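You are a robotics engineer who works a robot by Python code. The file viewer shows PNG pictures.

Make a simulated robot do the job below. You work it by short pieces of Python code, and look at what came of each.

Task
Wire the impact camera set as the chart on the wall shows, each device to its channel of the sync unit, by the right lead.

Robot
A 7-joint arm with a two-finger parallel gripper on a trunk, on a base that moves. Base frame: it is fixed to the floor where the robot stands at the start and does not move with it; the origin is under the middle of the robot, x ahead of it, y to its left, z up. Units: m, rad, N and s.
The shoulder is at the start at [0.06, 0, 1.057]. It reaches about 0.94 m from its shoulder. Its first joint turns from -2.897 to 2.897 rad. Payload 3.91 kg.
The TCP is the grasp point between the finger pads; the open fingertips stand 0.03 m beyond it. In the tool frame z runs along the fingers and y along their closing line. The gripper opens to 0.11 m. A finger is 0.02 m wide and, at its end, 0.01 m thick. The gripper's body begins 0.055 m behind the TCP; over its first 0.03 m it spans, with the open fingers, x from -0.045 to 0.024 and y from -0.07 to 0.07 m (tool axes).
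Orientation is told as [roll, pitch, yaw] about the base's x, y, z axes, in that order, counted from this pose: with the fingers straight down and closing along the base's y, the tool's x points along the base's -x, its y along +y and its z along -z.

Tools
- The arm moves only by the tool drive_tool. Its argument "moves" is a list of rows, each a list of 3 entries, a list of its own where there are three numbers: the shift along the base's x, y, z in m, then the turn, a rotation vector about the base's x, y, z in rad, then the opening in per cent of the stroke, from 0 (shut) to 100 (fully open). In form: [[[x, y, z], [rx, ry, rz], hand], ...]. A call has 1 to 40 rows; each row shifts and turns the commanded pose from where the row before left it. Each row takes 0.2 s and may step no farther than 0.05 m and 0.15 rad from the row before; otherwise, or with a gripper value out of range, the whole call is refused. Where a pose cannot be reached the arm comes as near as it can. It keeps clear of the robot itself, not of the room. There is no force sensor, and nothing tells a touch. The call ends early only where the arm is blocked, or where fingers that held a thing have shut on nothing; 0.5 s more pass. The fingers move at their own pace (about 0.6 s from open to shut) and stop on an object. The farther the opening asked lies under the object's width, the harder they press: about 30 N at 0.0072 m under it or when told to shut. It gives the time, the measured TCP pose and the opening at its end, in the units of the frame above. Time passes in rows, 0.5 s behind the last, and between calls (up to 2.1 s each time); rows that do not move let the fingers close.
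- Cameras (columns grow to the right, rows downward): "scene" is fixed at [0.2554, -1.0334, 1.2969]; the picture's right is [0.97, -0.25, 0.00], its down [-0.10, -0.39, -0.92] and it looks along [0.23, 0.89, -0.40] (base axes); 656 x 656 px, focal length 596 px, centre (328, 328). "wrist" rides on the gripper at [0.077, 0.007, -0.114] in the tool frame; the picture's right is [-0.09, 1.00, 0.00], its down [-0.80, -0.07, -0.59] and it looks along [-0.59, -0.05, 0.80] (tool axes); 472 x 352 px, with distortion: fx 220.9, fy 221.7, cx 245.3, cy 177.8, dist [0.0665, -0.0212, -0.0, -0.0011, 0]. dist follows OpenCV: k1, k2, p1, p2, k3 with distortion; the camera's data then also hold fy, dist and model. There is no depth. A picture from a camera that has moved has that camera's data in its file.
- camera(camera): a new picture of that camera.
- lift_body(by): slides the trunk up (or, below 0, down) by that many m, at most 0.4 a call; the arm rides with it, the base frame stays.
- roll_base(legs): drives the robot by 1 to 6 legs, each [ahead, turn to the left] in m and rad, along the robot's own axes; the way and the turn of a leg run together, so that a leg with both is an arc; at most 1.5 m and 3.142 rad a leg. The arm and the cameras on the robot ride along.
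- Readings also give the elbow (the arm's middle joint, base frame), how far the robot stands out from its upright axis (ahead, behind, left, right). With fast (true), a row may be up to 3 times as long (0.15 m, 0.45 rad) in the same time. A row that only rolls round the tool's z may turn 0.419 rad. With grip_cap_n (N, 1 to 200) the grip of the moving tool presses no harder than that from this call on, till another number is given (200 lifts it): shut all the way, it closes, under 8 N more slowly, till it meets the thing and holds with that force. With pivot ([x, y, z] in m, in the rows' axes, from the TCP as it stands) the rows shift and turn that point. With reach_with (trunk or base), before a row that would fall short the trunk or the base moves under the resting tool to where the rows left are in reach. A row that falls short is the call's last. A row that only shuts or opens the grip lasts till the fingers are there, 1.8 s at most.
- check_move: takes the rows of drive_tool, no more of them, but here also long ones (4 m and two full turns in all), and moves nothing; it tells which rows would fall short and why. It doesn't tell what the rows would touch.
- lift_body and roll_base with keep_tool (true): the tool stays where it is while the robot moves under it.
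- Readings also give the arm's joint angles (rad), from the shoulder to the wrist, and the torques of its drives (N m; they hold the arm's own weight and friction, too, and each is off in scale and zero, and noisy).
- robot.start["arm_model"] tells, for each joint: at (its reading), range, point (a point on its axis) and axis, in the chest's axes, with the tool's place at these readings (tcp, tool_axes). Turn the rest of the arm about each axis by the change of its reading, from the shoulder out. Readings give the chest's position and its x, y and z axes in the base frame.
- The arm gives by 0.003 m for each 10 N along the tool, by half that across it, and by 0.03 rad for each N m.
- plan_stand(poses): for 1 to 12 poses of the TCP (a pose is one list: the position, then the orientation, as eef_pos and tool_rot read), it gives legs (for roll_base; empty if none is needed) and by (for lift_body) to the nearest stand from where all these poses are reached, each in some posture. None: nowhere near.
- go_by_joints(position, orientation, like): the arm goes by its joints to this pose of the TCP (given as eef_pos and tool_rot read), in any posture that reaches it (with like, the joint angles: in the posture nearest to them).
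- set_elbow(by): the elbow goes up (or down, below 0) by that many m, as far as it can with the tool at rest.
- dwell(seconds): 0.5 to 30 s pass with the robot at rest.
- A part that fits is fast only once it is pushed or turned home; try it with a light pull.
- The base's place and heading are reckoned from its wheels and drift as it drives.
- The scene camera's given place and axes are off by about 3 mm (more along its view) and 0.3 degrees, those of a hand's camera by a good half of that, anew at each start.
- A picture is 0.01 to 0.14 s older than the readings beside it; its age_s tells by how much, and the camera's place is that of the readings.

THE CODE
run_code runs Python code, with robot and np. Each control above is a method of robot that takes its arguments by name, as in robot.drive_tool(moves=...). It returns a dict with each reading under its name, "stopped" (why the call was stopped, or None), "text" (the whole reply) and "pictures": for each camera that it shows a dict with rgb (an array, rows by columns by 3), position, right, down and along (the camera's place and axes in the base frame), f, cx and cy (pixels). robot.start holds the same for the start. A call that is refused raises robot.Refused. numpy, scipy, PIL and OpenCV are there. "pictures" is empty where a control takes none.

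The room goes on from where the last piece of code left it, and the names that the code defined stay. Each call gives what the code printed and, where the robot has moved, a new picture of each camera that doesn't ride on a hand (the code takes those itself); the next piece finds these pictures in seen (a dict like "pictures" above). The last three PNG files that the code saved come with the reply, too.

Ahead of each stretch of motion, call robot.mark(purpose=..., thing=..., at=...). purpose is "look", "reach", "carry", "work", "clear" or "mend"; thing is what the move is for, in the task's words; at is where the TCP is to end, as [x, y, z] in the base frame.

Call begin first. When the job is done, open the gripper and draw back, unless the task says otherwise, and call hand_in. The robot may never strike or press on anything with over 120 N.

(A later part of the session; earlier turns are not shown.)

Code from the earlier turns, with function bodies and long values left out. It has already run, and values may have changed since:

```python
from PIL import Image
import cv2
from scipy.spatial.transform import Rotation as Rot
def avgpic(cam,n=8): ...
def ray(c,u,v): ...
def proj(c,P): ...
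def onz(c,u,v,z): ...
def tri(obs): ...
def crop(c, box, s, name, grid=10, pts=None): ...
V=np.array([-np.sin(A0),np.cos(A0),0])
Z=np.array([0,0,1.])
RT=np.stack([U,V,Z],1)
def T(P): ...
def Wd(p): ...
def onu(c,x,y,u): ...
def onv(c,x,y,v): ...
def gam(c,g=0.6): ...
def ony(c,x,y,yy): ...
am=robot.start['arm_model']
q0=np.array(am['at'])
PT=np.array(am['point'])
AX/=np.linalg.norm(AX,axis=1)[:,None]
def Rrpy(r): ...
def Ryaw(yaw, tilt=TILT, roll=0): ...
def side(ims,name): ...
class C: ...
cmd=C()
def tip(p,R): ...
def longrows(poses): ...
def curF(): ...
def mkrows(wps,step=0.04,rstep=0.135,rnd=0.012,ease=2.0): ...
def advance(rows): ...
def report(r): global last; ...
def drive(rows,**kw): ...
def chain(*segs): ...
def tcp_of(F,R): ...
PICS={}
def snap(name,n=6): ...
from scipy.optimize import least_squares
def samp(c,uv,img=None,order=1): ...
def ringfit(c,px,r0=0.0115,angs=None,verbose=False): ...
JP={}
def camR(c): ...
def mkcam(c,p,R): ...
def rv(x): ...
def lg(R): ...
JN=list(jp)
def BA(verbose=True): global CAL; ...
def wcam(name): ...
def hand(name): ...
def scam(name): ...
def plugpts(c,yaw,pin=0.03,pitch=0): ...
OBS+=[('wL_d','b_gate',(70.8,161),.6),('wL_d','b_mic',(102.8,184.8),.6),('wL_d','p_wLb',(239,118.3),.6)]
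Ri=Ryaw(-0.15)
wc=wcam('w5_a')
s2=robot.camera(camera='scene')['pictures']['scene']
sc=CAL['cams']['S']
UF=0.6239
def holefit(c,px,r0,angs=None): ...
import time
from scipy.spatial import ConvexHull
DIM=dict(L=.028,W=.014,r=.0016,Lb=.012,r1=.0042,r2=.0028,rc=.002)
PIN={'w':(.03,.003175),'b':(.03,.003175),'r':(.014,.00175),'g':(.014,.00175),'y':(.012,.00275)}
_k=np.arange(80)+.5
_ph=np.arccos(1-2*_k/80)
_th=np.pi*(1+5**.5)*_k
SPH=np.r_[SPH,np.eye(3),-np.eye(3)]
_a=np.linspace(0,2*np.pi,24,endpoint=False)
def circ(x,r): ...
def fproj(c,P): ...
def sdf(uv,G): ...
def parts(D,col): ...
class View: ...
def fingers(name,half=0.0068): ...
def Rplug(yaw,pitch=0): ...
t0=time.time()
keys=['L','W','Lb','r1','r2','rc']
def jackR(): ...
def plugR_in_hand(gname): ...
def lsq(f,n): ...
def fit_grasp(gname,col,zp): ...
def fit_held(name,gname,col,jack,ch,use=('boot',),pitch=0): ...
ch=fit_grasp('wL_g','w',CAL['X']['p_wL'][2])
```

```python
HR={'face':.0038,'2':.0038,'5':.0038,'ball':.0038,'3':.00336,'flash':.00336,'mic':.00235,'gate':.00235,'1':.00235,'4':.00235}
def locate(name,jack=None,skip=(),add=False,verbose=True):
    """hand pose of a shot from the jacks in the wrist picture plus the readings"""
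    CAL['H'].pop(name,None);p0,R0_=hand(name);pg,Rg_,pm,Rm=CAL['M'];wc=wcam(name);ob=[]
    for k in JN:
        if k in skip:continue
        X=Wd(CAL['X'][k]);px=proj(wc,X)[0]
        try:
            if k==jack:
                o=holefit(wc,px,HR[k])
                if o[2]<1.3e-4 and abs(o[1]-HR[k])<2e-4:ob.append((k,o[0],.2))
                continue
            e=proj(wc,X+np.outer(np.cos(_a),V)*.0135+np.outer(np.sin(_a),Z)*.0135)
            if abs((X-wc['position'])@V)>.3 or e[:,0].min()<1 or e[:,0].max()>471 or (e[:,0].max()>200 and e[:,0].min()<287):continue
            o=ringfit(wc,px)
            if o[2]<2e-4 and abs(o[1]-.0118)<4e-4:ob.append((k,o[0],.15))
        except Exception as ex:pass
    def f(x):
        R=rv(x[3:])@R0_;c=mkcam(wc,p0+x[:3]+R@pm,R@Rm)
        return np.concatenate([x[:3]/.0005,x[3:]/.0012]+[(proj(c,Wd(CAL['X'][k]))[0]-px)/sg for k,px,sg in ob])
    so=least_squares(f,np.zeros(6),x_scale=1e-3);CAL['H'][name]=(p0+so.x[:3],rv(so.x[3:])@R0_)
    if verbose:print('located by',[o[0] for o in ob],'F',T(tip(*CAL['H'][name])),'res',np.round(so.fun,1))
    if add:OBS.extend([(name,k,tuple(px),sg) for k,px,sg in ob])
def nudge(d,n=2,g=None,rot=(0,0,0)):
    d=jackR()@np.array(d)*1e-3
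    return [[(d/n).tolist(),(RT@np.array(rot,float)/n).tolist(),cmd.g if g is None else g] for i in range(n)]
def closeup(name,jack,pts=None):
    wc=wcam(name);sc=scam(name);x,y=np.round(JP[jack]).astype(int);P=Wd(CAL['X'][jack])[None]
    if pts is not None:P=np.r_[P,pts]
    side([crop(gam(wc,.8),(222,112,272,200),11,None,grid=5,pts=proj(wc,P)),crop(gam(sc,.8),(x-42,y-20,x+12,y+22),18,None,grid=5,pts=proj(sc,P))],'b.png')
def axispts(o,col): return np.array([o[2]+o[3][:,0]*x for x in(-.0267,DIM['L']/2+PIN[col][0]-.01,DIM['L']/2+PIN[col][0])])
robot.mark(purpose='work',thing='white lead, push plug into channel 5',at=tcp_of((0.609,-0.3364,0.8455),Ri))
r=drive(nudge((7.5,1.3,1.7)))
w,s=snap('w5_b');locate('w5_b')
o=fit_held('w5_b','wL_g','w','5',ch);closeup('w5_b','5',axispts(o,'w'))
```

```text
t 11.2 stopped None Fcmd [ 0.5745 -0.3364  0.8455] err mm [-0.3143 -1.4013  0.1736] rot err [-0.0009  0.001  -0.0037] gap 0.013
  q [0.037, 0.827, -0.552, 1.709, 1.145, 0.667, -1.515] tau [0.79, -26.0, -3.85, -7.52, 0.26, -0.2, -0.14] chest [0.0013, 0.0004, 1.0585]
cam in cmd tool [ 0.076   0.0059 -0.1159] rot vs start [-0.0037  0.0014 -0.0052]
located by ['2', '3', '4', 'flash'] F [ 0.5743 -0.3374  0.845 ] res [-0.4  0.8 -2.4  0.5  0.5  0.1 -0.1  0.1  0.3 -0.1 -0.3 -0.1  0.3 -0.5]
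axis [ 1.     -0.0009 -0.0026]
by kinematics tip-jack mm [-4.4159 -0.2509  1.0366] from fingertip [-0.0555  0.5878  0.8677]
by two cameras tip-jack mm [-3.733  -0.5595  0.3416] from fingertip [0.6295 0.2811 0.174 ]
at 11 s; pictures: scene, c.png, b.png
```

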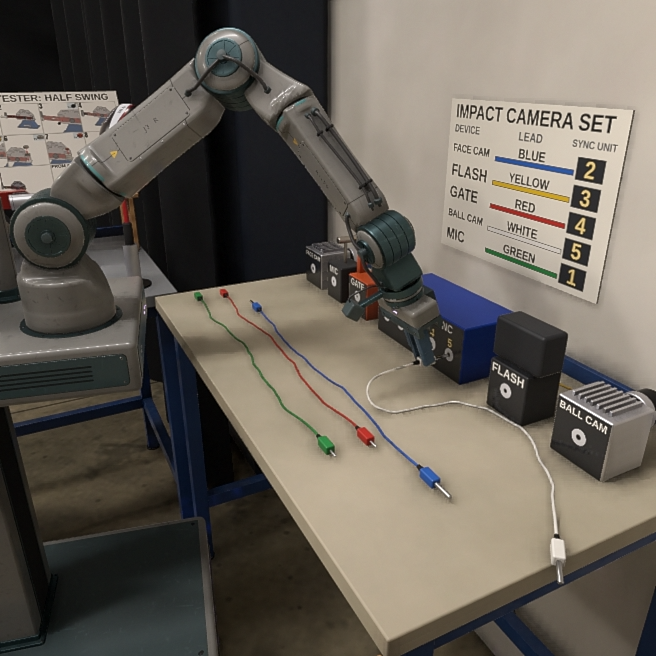

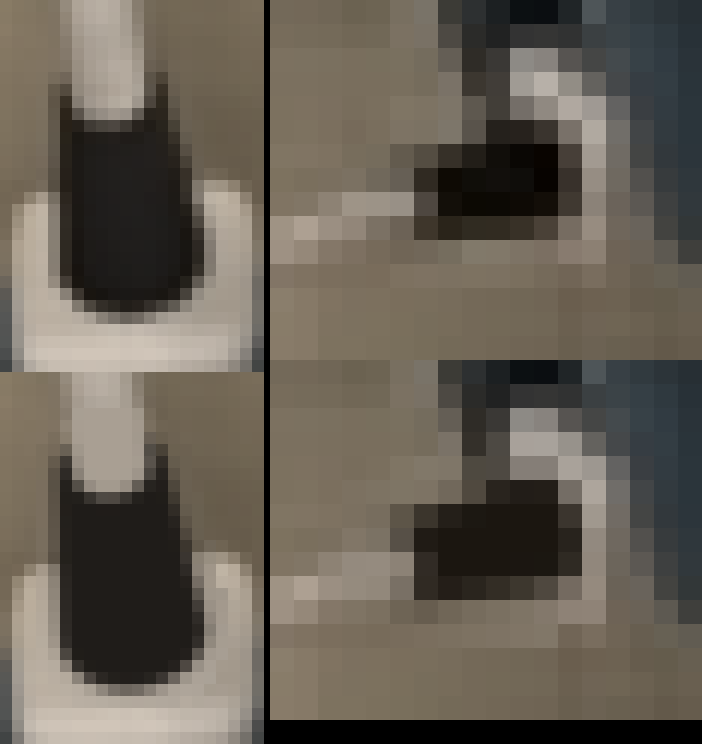

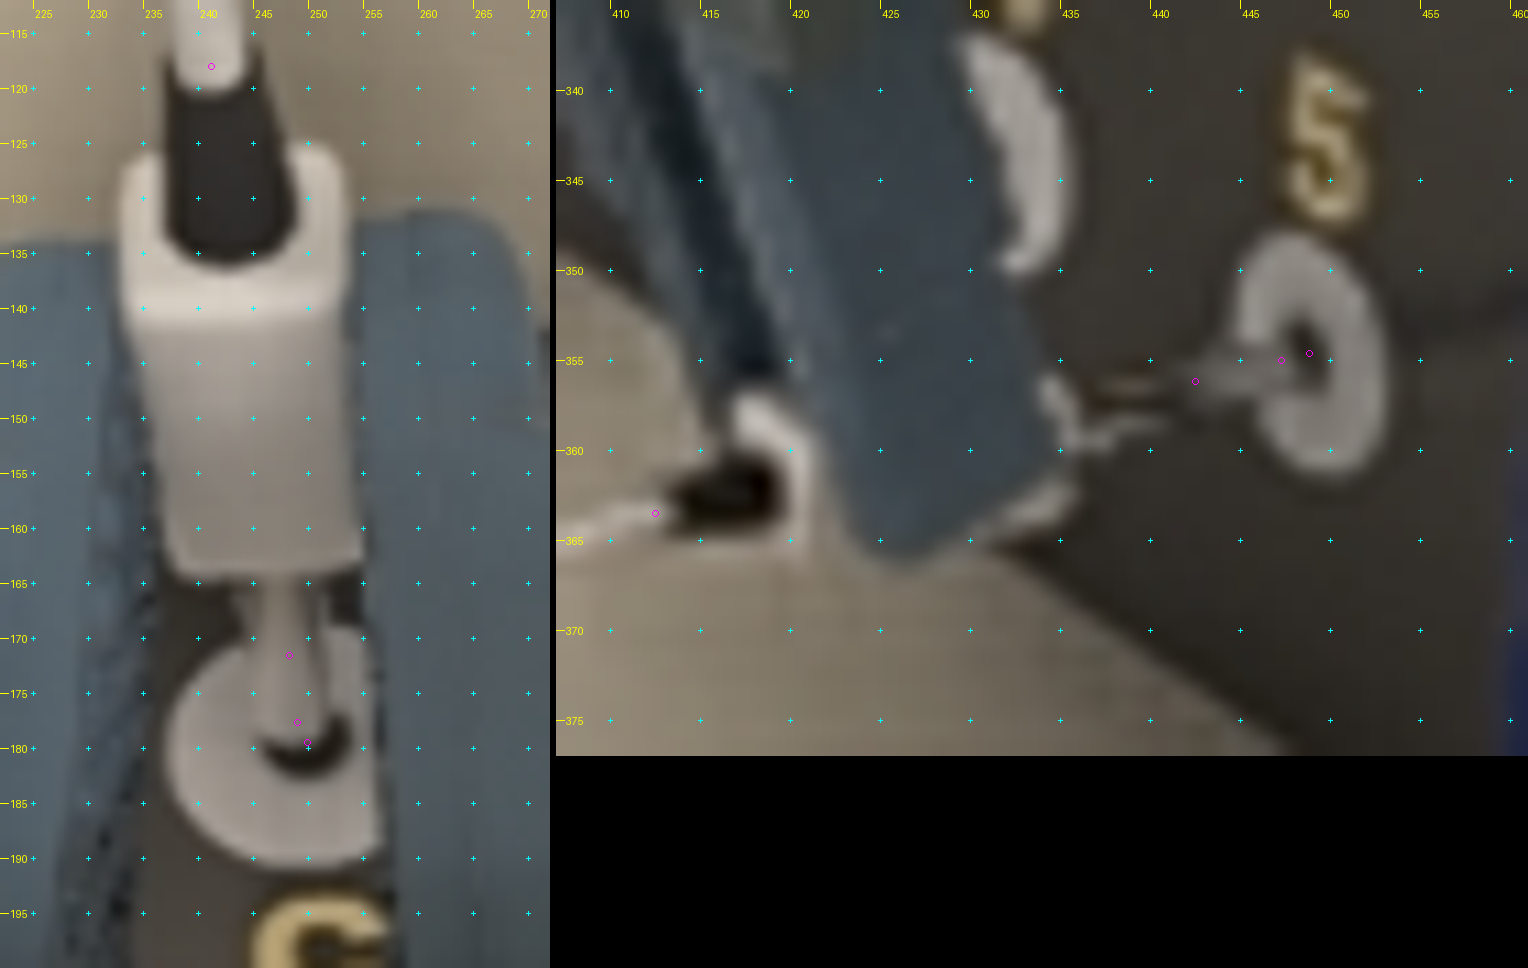

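```python
r=drive(nudge((2,0.7,0),1)+nudge((8,0,0),3))
w,s=snap('w5_c');locate('w5_c')
o=fit_held('w5_c','wL_g','w','5',ch);closeup('w5_c','5',axispts(o,'w'))
```

```text
t 12.2 stopped None Fcmd [ 0.5845 -0.3358  0.8455] err mm [-0.2894 -0.6563  0.0625] rot err [-0.0028  0.002  -0.0034] gap 0.013
  q [0.028, 0.841, -0.553, 1.682, 1.134, 0.672, -1.484] tau [-1.24, -25.89, -3.48, -7.79, 0.2, 0.01, -0.06] chest [0.0012, 0.0002, 1.0585]
cam in cmd tool [ 0.0781  0.0072 -0.1155] rot vs start [-0.0033  0.0016 -0.007 ]
located by ['2', '3', '4', 'flash'] F [ 0.5835 -0.3365  0.8451] res [ 0.  -0.4 -1.   0.7  0.3 -0.4  0.1  0.2 -0.1 -0.1 -0.2  0.1  0.1 -0.4]
axis [ 1.     -0.0023 -0.0029]
by kinematics tip-jack mm [4.7801 0.6656 1.0749] from fingertip [-0.0555  0.5878  0.8677]
by two cameras tip-jack mm [5.5985 0.3406 0.2372] from fingertip [0.766  0.2666 0.0316]
at 12 s; pictures: scene, c.png, b.png
```

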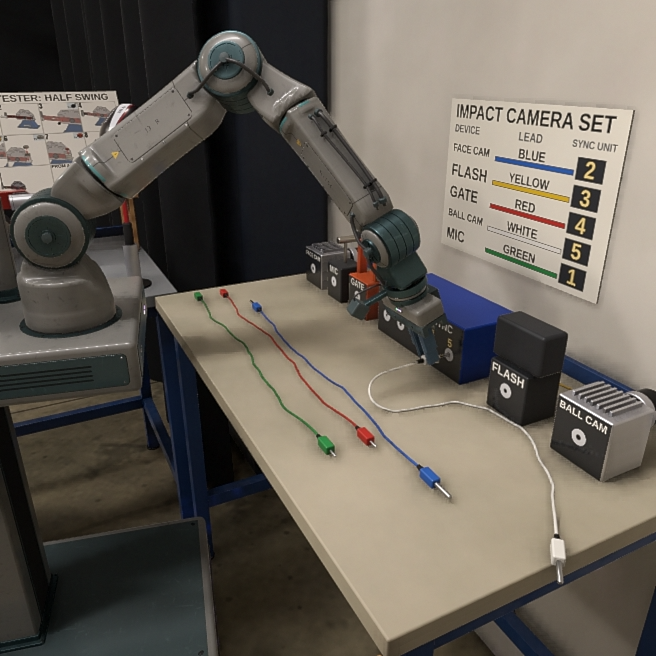

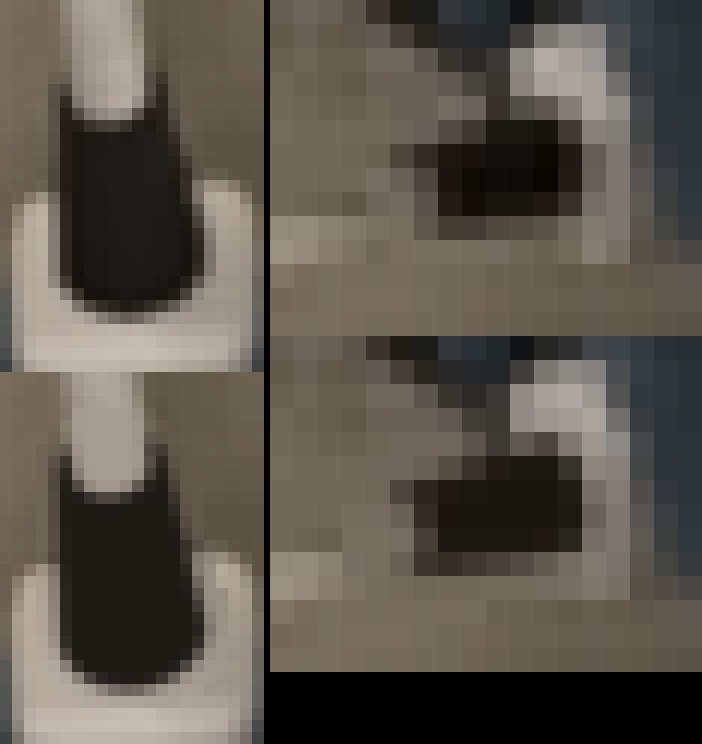

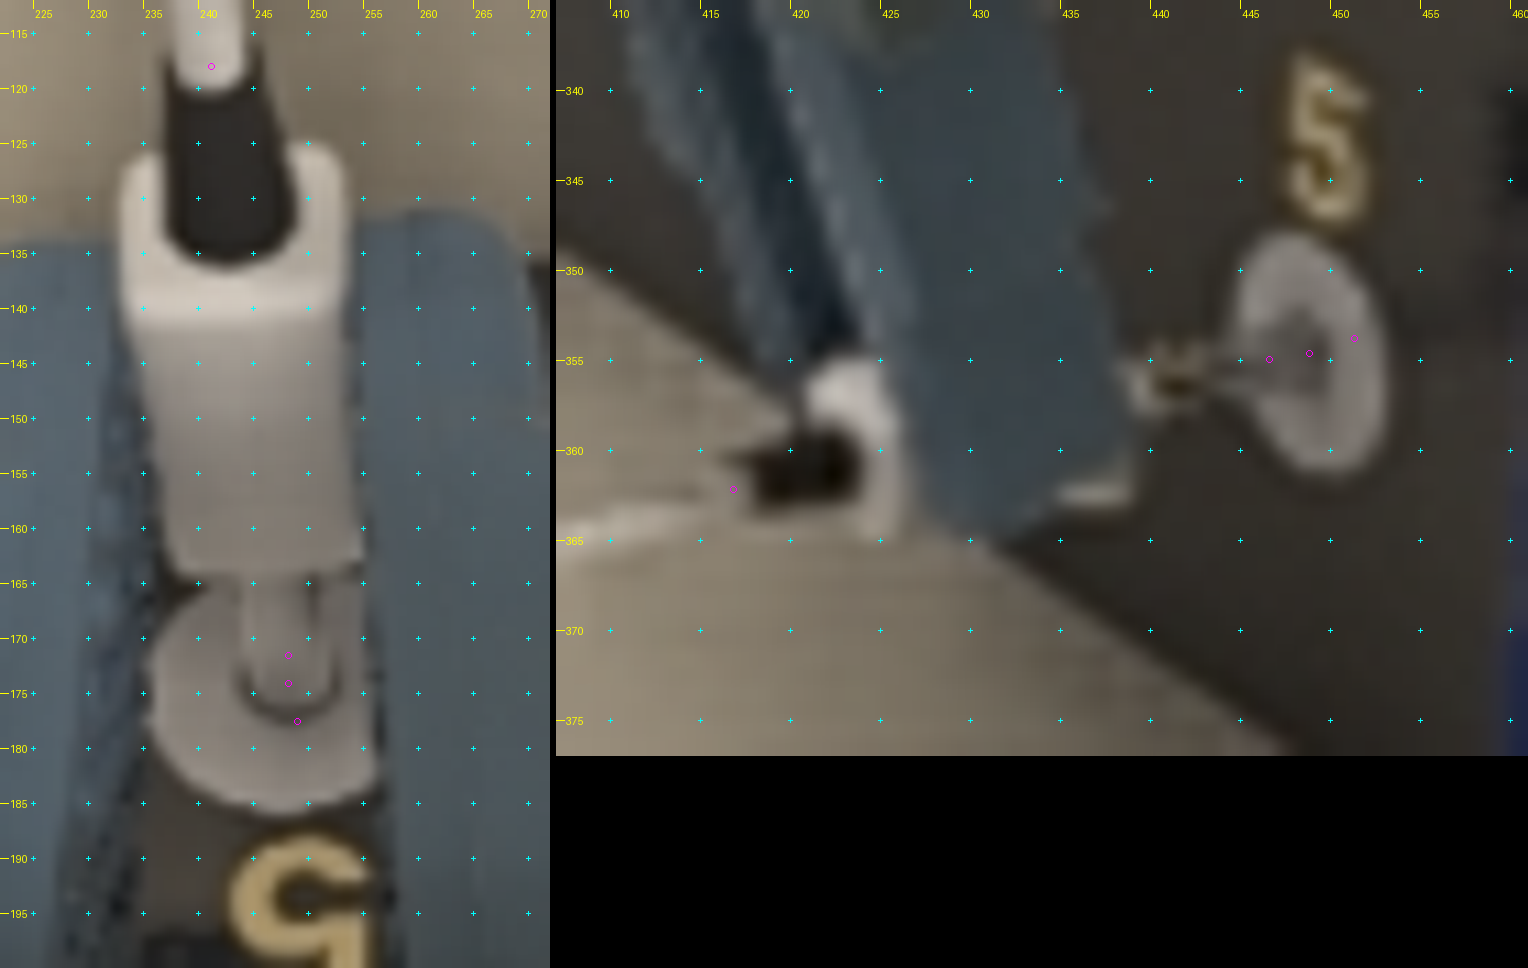

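```python
r=drive(nudge((20,0,0),4)+nudge((7.5,0,0),3))
w,s=snap('w5_d');locate('w5_d')
o=fit_held('w5_d','wL_g','w','5',ch);closeup('w5_d','5',axispts(o,'w'))
crop(w,(0,0,472,230),3,'a.png',grid=20,pts=proj(wcam('w5_d'),Wd(np.array([CAL['X'][k] for k in JN]))))
```

```text
t 14.0 stopped None Fcmd [ 0.612  -0.3359  0.8455] err mm [-4.6541 -0.2999 -0.3371] rot err [ 0.001   0.011  -0.0029] gap 0.013
  q [0.01, 0.887, -0.567, 1.592, 1.091, 0.707, -1.391] tau [-4.3, -29.05, -1.76, -13.57, 1.12, -0.66, 0.01] chest [-0.0012, -0.0008, 1.058]
cam in cmd tool [ 0.08    0.0058 -0.1184] rot vs start [-0.0006  0.008  -0.0046]
located by ['3', '4', 'flash'] F [ 0.6069 -0.3368  0.8455] res [-0.2 -0.3 -0.8  0.3  0.1  0.   0.2 -0.1 -0.4  0.1  0.1 -0.2]
axis [ 0.9999 -0.0004 -0.0106]
by kinematics tip-jack mm [28.1821  0.5063  1.1182] from fingertip [-0.0555  0.5878  0.8677]
by two cameras tip-jack mm [28.8603  0.1692  0.4129] from fingertip [0.6302 0.2507 0.1697]
at 14 s; pictures: scene, c.png, b.png, a.png
```

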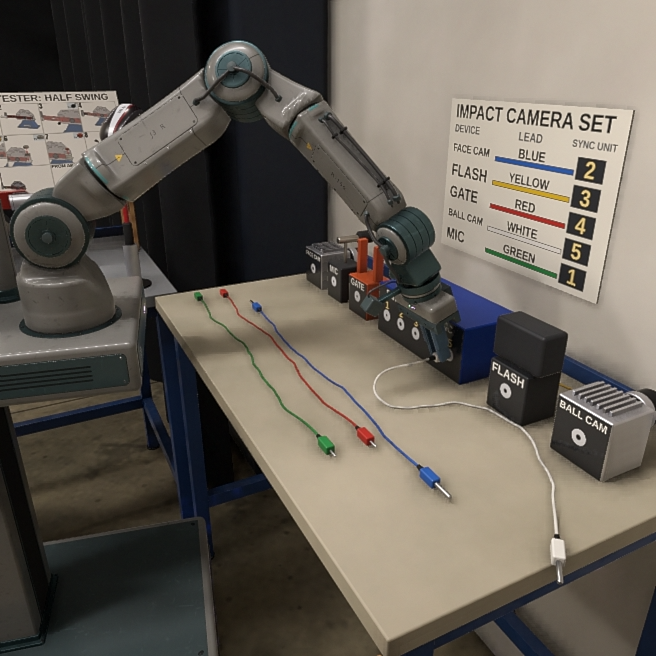

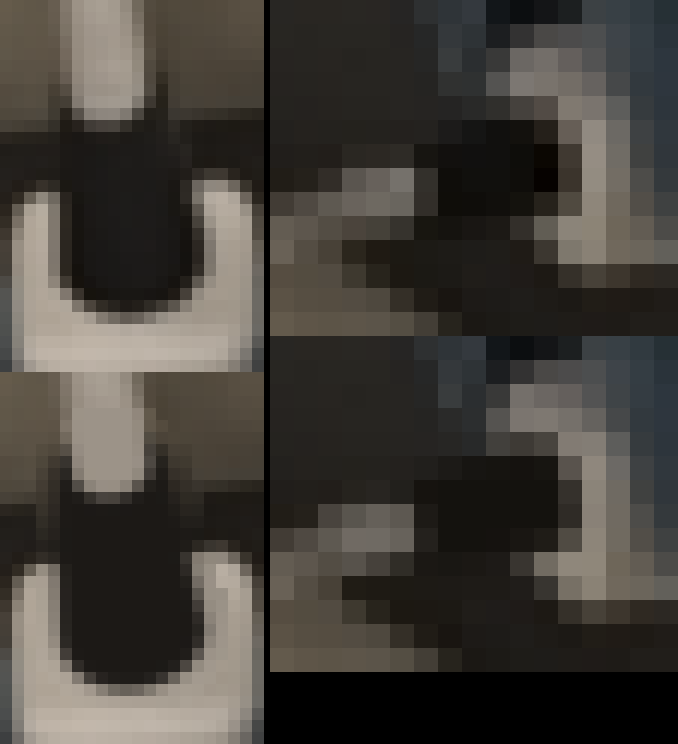

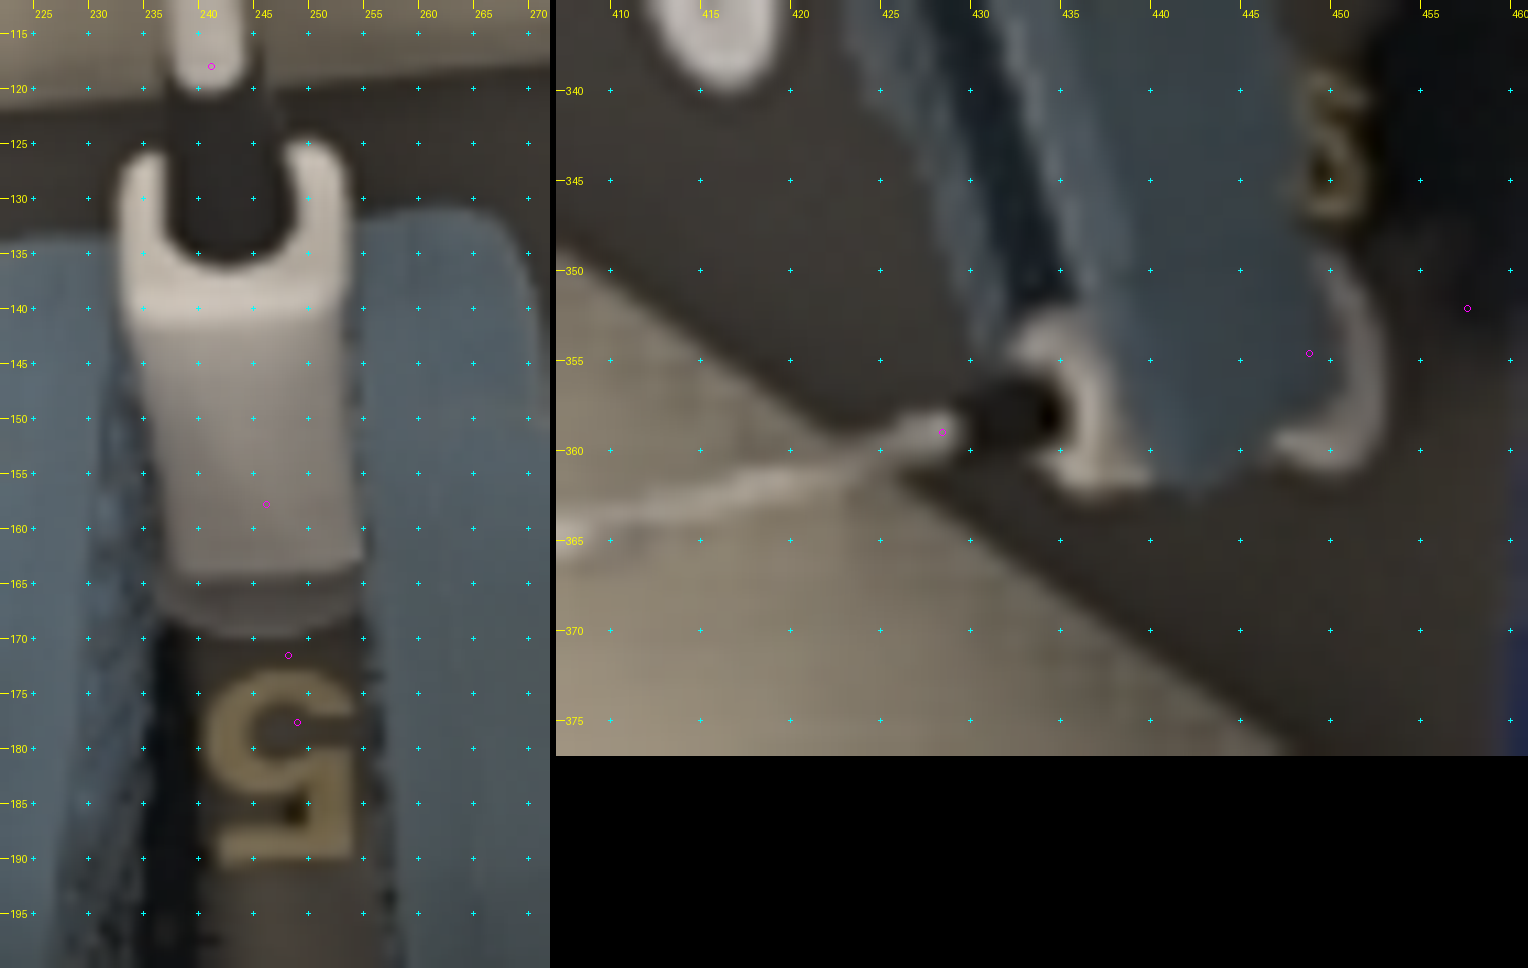

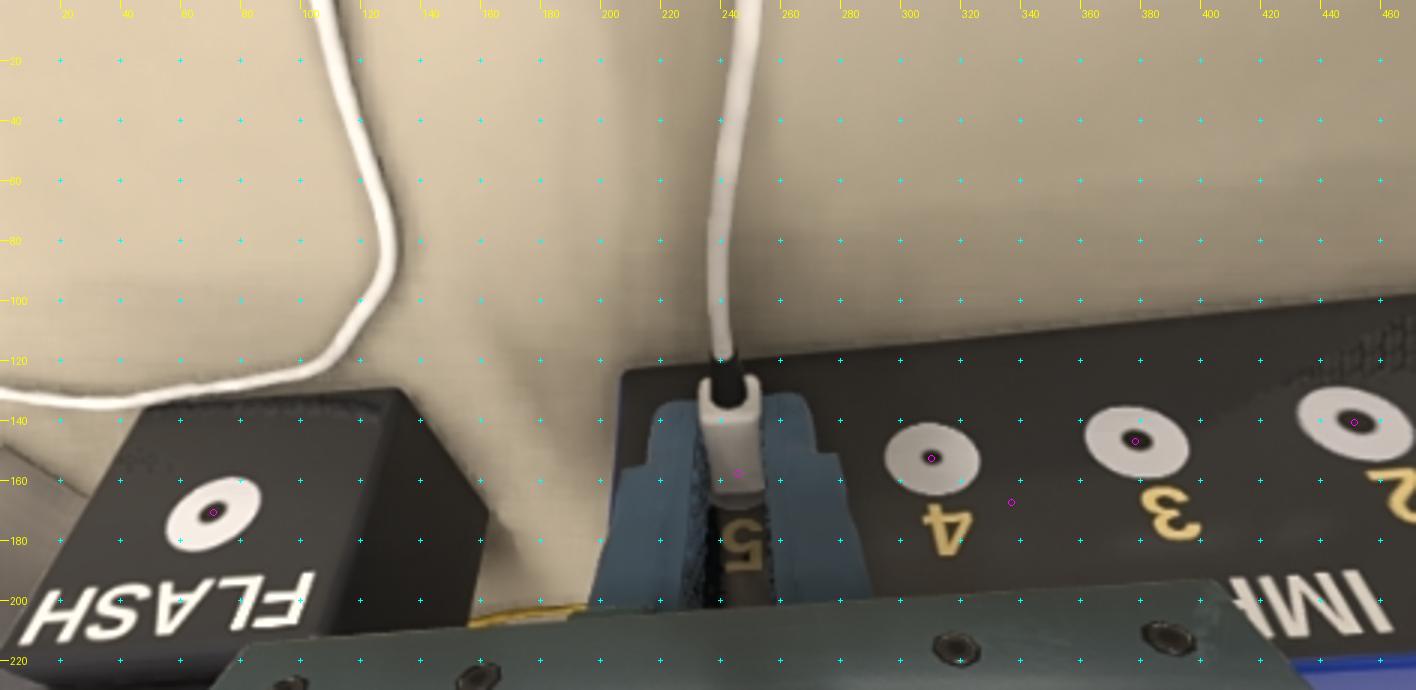

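```python
def fk(q):
    R=np.eye(3);t=np.zeros(3);ax=[];pt=[]
    for i in range(7):
        a=R@AX[i];p=R@PT[i]+t;ax.append(a);pt.append(p);Ri_=rv(a*(q[i]-q0[i]));R=Ri_@R;t=Ri_@(t-p)+p
    return R@np.array(am['tcp'])+t,R@np.array(am['tool_axes']).T,np.array(ax),np.array(pt)
def force(rd,ref):
    p,R,ax,pt=fk(rd['joint angles']);J=np.cross(ax,tip(p,R)-pt);wt=np.array([1,1,1,1,3,3,3.])
    dt=np.array(rd['joint torques'])-ref['joint torques']
    return T(np.linalg.lstsq(J*wt[:,None],dt*wt,rcond=None)[0])
print(force(PICS['w5_c']['read'],PICS['w5_b']['read']),force(PICS['w5_d']['read'],PICS['w5_b']['read']))
r=drive(nudge((3,0,0),2))
w,s=snap('w5_e');locate('w5_e');print('force',force(r,PICS['w5_b']['read']))
o=fit_held('w5_e','wL_g','w','5',ch);closeup('w5_e','5',axispts(o,'w'))
```

```text
[ 0.9894  1.3395 -0.3024] [10.4464  0.4464  1.754 ]
t 14.5 stopped None Fcmd [ 0.615  -0.336   0.8455] err mm [-7.6124 -0.3056 -0.2589] rot err [ 0.001   0.013  -0.0029] gap 0.013
  q [0.01, 0.888, -0.569, 1.587, 1.089, 0.71, -1.386] tau [-7.01, -30.48, -0.13, -15.05, 1.54, -0.99, 0.14] chest [-0.0014, 0.0003, 1.0578]
cam in cmd tool [ 0.0826  0.0056 -0.1196] rot vs start [-0.0004  0.0091 -0.0046]
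located by ['3', '4', 'flash'] F [ 0.6069 -0.3369  0.8455] res [-0.3 -0.2 -0.8  0.3  0.1  0.   0.2 -0.1 -0.3  0.1  0.1 -0.2]
force [15.1442  1.0085  1.8667]
axis [ 0.9999 -0.0004 -0.0121]
by kinematics tip-jack mm [28.2069  0.4982  1.0885] from fingertip [-0.0555  0.5878  0.8677]
by two cameras tip-jack mm [28.9002  0.1743  0.3441] from fingertip [0.6468 0.2638 0.132 ]
at 15 s; pictures: scene, c.png, b.png
```

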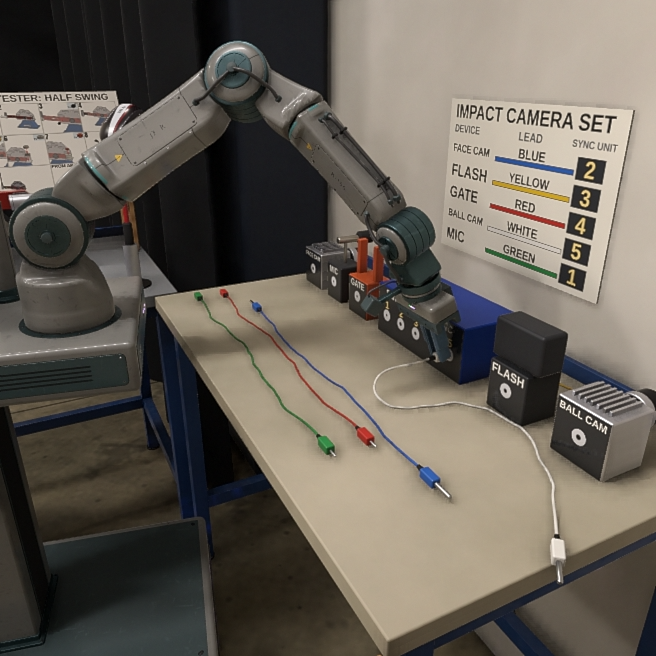

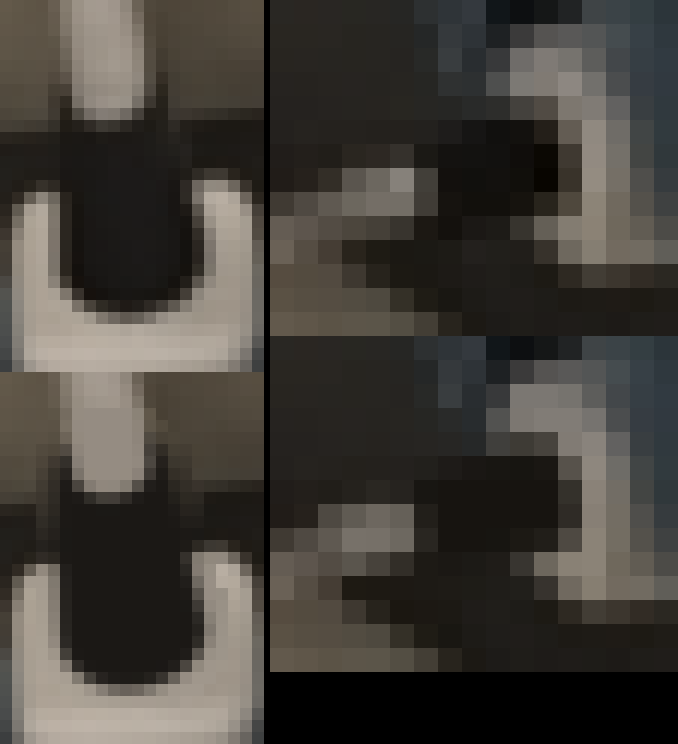

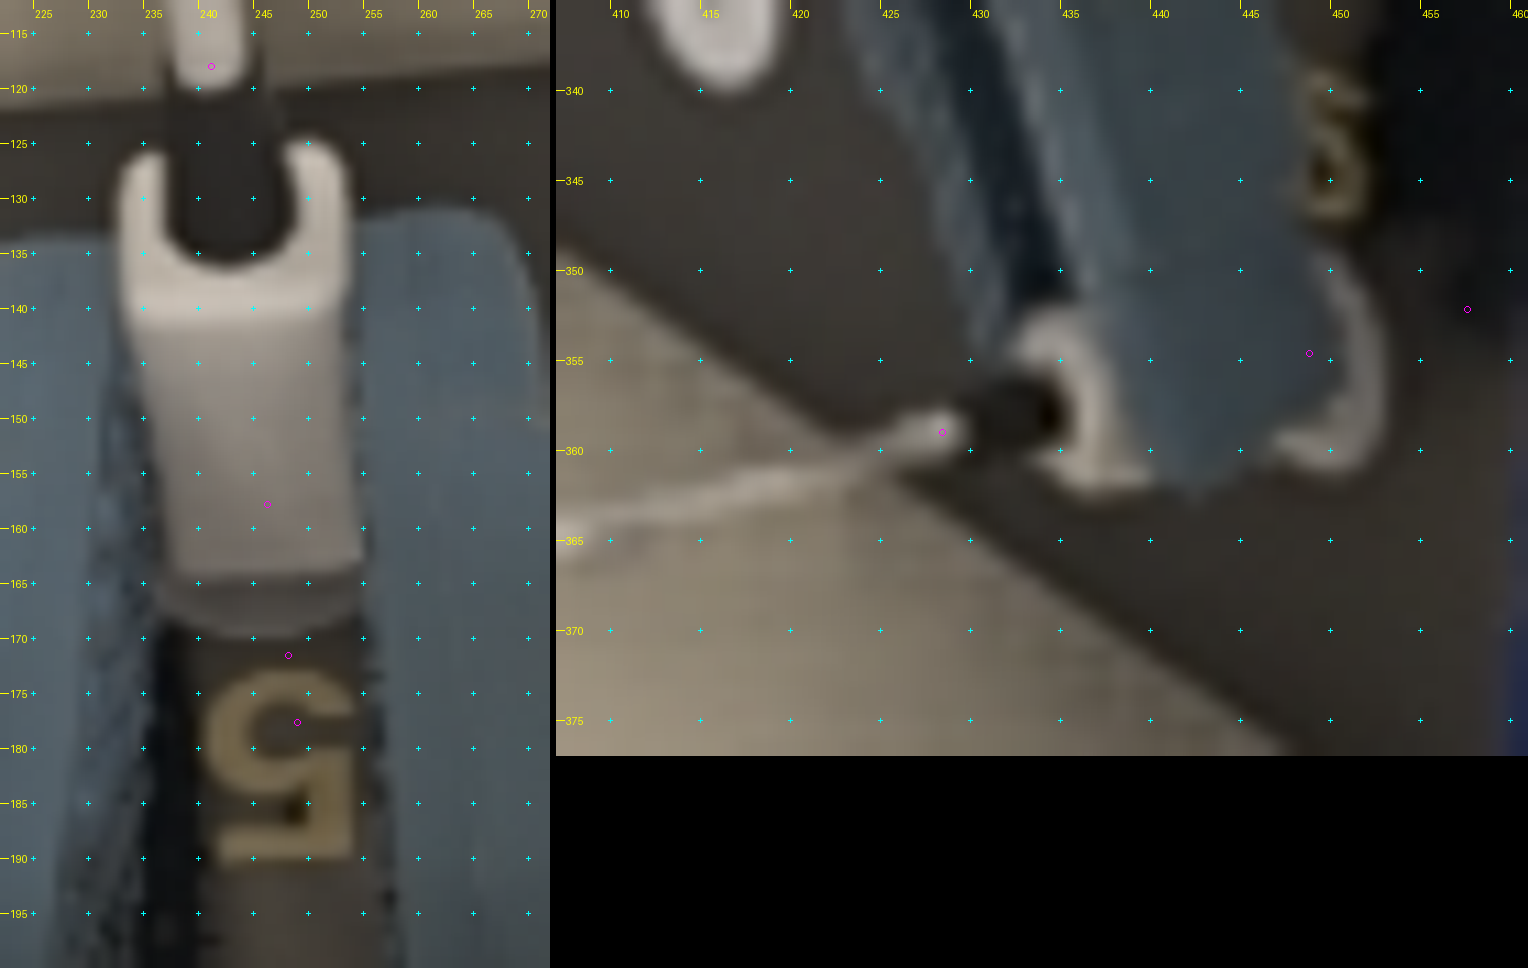

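```python
r=drive(nudge((-10,0,0),3))
w,s=snap('w5_f');locate('w5_f');print('force',force(r,PICS['w5_b']['read']))
o=fit_held('w5_f','wL_g','w','5',ch);closeup('w5_f','5',axispts(o,'w'))
```

```text
t 15.4 stopped None Fcmd [ 0.605  -0.3359  0.8455] err mm [ 2.2977 -0.2284 -0.7255] rot err [-0.0074  0.001  -0.0063] gap 0.013
  q [0.017, 0.874, -0.555, 1.609, 1.108, 0.686, -1.412] tau [0.11, -27.64, -3.05, -6.11, -0.03, 0.39, -0.17] chest [0.0003, -0.0001, 1.0582]
cam in cmd tool [ 0.0747  0.0079 -0.1128] rot vs start [-0.0069 -0.0023 -0.0085]
located by ['3', '4', 'flash'] F [ 0.607  -0.3366  0.8451] res [-0.9 -1.1  0.6  0.8  0.2 -0.7  0.5  0.2 -0.6  0.3 -0.2 -0.5]
force [-3.533   3.1016  3.4051]
axis [ 1.     -0.0049 -0.0003]
by kinematics tip-jack mm [28.2908  0.5461  1.1433] from fingertip [-0.0555  0.5878  0.8677]
by two cameras tip-jack mm [29.1293  0.205   0.3061] from fingertip [0.7849 0.2561 0.0287]
at 15 s; pictures: scene, c.png, b.png
```

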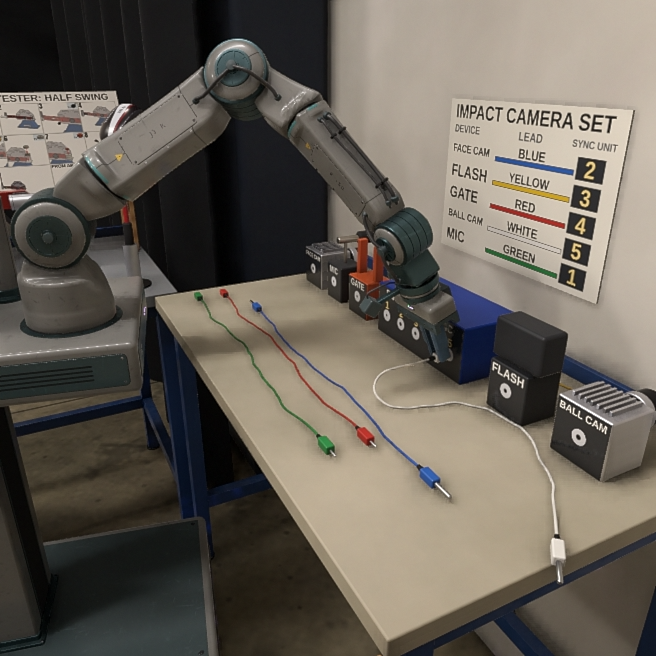

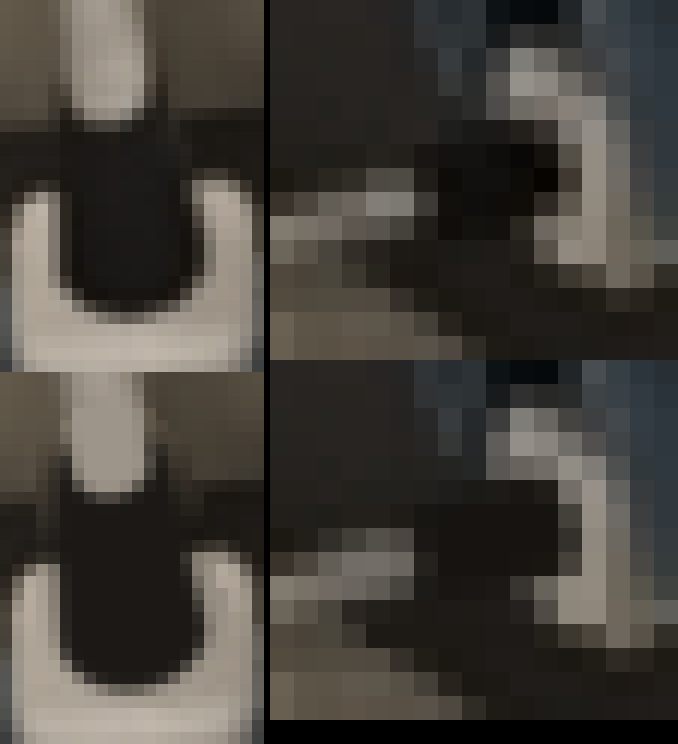

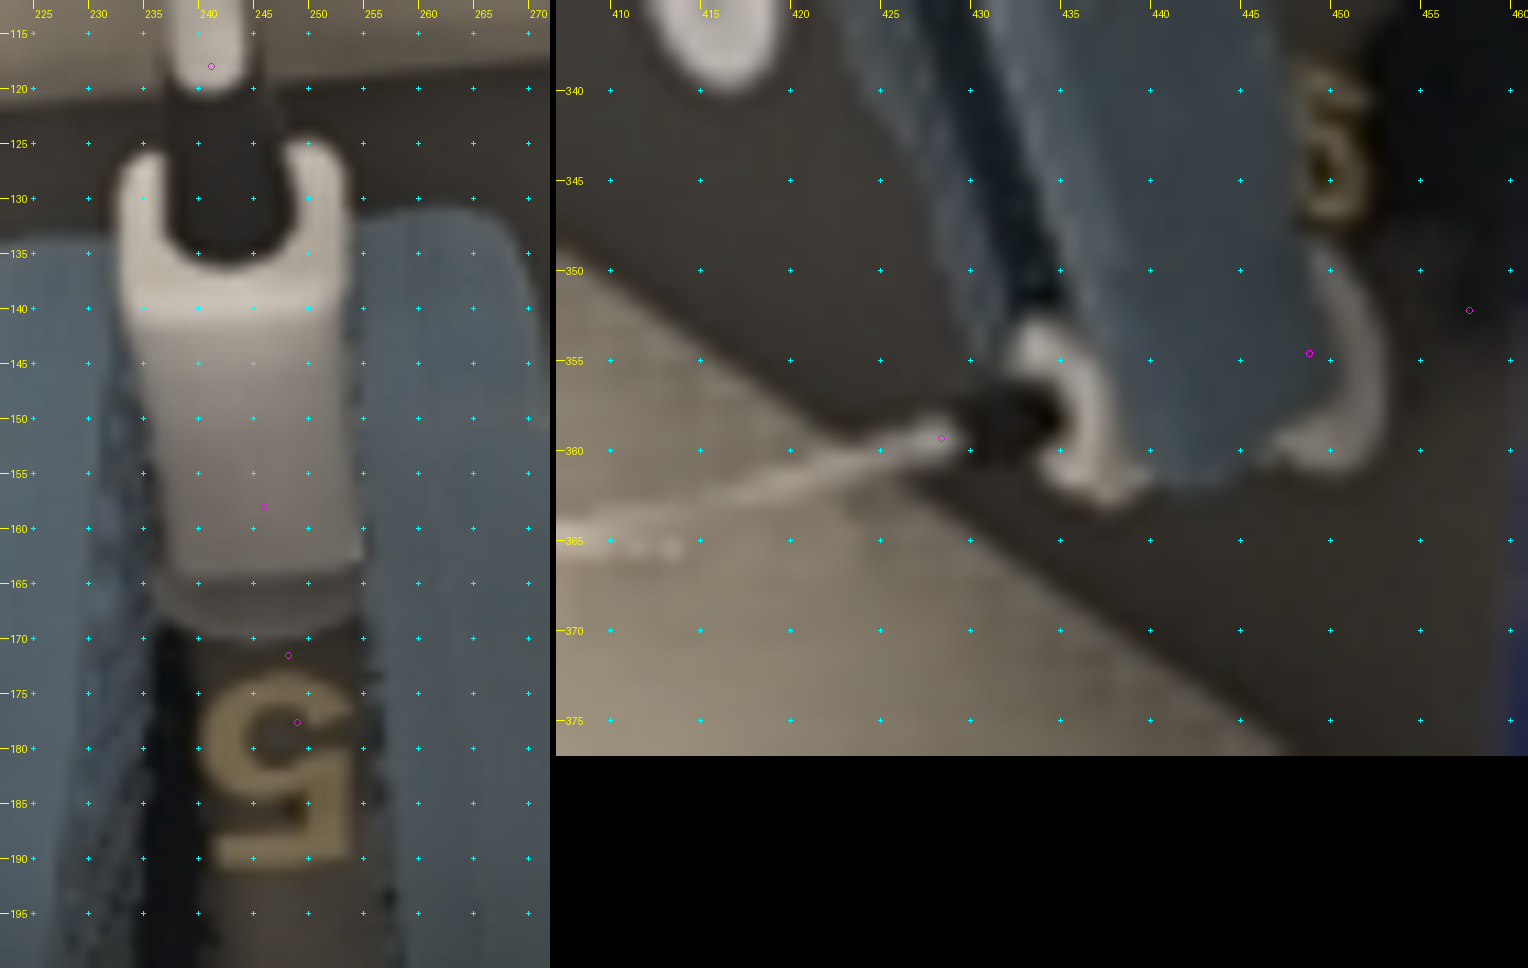

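```python
for nm in ['w5_b','w5_c','w5_f']: locate(nm,add=True,verbose=False)
BA();UF=CAL['d']['tab'][1];ZP=CAL['d']['tab'][3]-0.0375
def fit_table(cams,c0,yaw,col,show='c.png',freez=False):
    c0=np.array([c0[0],c0[1],ZP])
    for it in range(3):
        vs=[View(c,Wd(c0),Rplug(yaw),col,use=('boot','body'),margin=2.5) for c in cams]
        x=lsq(lambda x:np.concatenate([v.res(Wd(c0+[x[0]*1e-3,x[1]*1e-3,x[3]*1e-3 if freez else 0]),Rplug(yaw+x[2]),DIM) for v in vs]),4 if freez else 3)
        c0=c0+[x[0]*1e-3,x[1]*1e-3,x[3]*1e-3 if freez else 0];yaw+=x[2]
    if show:side([v.show(Wd(c0),Rplug(yaw),DIM,8) for v in vs],show)
    print('plug',col,c0,round(yaw,2));return c0,yaw
sc=scam('w5_f');print('ZP',ZP)
cb,yb=fit_table([sc],T(onz(sc,256.8,307,ZP)),90,'b',None)
Rh=Ryaw(yb);F=curF()
robot.mark(purpose='clear',thing='white lead in channel 5',at=tcp_of(F+[-0.015,0,0.04],cmd.R))
drive([[[0,0,0],[0,0,0],28]])
rows=mkrows([(F+[-0.018,0,0.045],cmd.R,28),((0.55,-0.27,0.915),Ryaw(12),30),((cb[0]+0.005,cb[1]-0.02,0.895),Rh,30),((cb[0]-.001,cb[1],0.85),Rh,30)],rnd=0.015)
print(len(rows),robot.check_move(moves=rows)['text'])
robot.mark(purpose='reach',thing='blue lead, left plug',at=tcp_of(cb,Rh))
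r=drive(rows)
w,s=snap('bL_h');locate('bL_h');wc=wcam('bL_h')
cb,yb=fit_table([wc],cb,yb,'b');fit_table([wc,sc],cb,yb,'b',None,True)
crop(w,(0,0,472,230),3,'a.png',grid=20,pts=proj(wc,plugpts(cb,yb)))
```

```text
cost 107.06990930131852 dof 180
sc [-0.0015  0.0032 -0.0015 -0.0009  0.0024 -0.0033] +- [0.0015 0.0013 0.0015 0.0007 0.0014 0.0012]
mt [-0.0011  0.0006  0.0014 -0.0013  0.0008  0.0012] +- [0.0004 0.0003 0.0007 0.001  0.0015 0.0012]
mg [-0.     -0.0003 -0.0007  0.0009 -0.0012  0.0017] +- [0.0002 0.0002 0.0002 0.0008 0.0008 0.0008]
tab [-0.0041  0.6239  0.8016  0.8449] +- [0.0013 0.0004 0.0009 0.0007]
jv [ 0.2044  0.0935 -0.0172 -0.1368 -0.1868 -0.2368 -0.2867 -0.3367 -0.477  -0.6167] +- [0.0009 0.0006 0.0005 0.0003 0.0003 0.0003 0.0003 0.0003 0.0004 0.0005]
fin [0.0293 0.056 ] +- [0.0009 0.0003]
ph [0.0067] +- [0.0003]
  res ('S', 'p_wLb') [0.8234 0.4226]
ZP 0.8074133365601867
plug b [0.4417 0.1112 0.8074] 87.5
t 16.0 stopped None Fcmd [ 0.605  -0.3359  0.8455] err mm [ 0.4036 -0.4298 -0.1805] rot err [-0.0074 -0.003  -0.0003] gap 0.031
  q [0.019, 0.871, -0.552, 1.614, 1.108, 0.684, -1.426] tau [-0.07, -27.59, -4.35, -8.3, 0.13, -0.04, 0.03] chest [-0.0002, 0.0001, 1.0583]
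17 every row is in reach
t 19.9 stopped None Fcmd [0.4407 0.1112 0.85  ] err mm [ 0.0433 -0.9848 -0.0711] rot err [-0.005   0.0002 -0.002 ] gap 0.031
  q [-0.429, 0.489, -0.131, 2.262, 0.955, 0.545, -2.297] tau [-0.54, -19.7, -0.25, -5.56, 0.11, 0.21, -0.03] chest [-0.0001, 0.0, 1.0585]
cam in cmd tool [ 0.077   0.0062 -0.1151] rot vs start [-0.0046  0.0003 -0.0041]
located by [] F [0.4411 0.1103 0.8498] res [0. 0. 0. 0. 0. 0.]
plug b [0.4405 0.1109 0.8074] 89.14
plug b [0.4406 0.1103 0.8081] 88.77
at 20 s; pictures: scene, c.png, a.png
```

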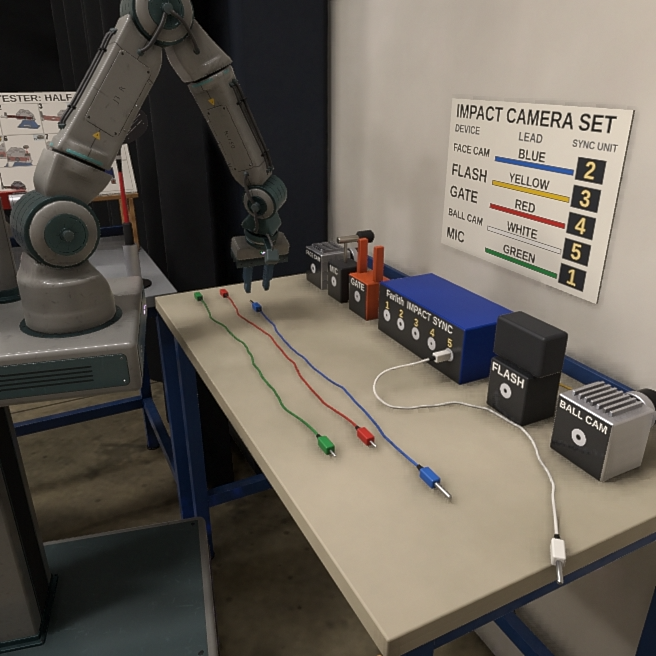

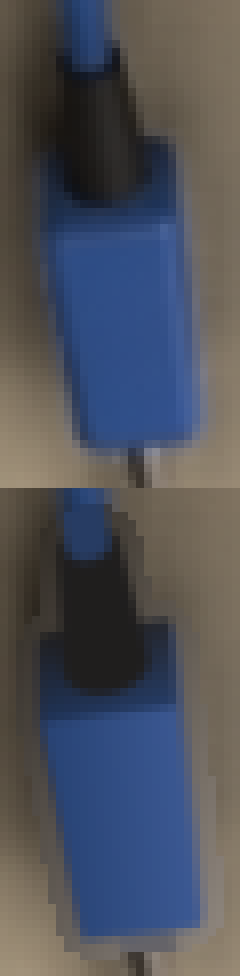

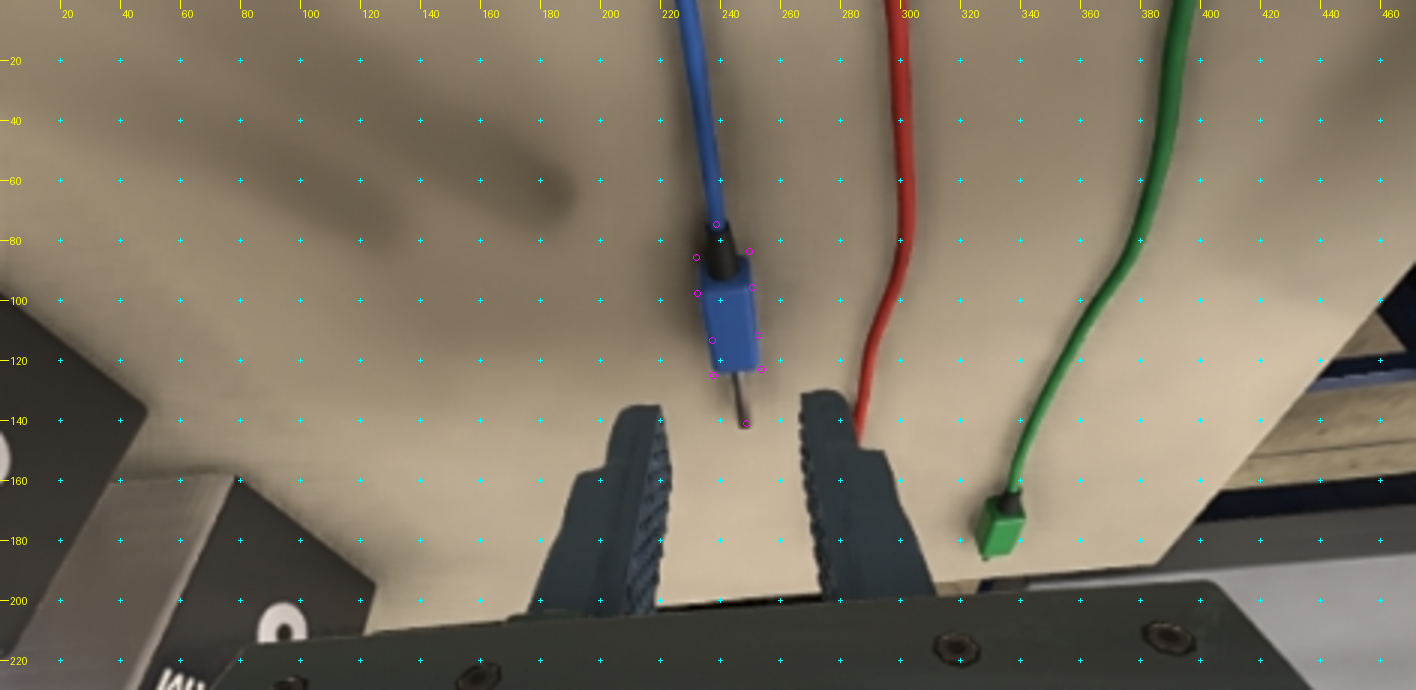

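```python
def grasp(name,hname,c,yaw,col,back=0.0006,g=None,z=0.8075):
    off=T(tip(*hand(hname)))-curF();off[2]=0
    d=np.array([np.cos(np.radians(yaw)),np.sin(np.radians(yaw)),0])
    Fg=np.array([c[0],c[1],z])-back*d-0.7*off
    drive(mkrows([(Fg,Ryaw(yaw),cmd.g if g is None else g)],step=0.02)+[[[0,0,0],[0,0,0],cmd.g if g is None else g],[[0,0,0],[0,0,0],0]])
    w,s=snap(name);locate(name)
    side([crop(PICS['wL_g']['w'],(215,110,275,200),10,None,grid=5),crop(w,(215,110,275,200),10,None,grid=5)],'a.png')
    return fit_grasp(name,col,ZP)
ch=grasp('bL_g','bL_h',(0.4405,0.1107),89.1,'b')
```

```text
t 21.8 stopped None Fcmd [0.4402 0.1107 0.8075] err mm [-0.359  -0.9372 -0.7152] rot err [ 0. -0.  0.] gap 0.0131
  q [-0.349, 0.599, -0.044, 2.253, 1.058, 0.469, -2.459] tau [0.81, -20.23, 0.58, -4.48, 0.16, 0.22, -0.05] chest [0.0009, -0.0003, 1.0572]
cam in cmd tool [ 0.0777  0.0064 -0.115 ] rot vs start [ 0.001  -0.0005 -0.0015]
located by [] F [0.4402 0.1099 0.8071] res [0. 0. 0. 0. 0. 0.]
on table: plug from fingertip (along,side,up) mm [0.504  0.3511 0.2783]
at 22 s; pictures: scene, a.png
```

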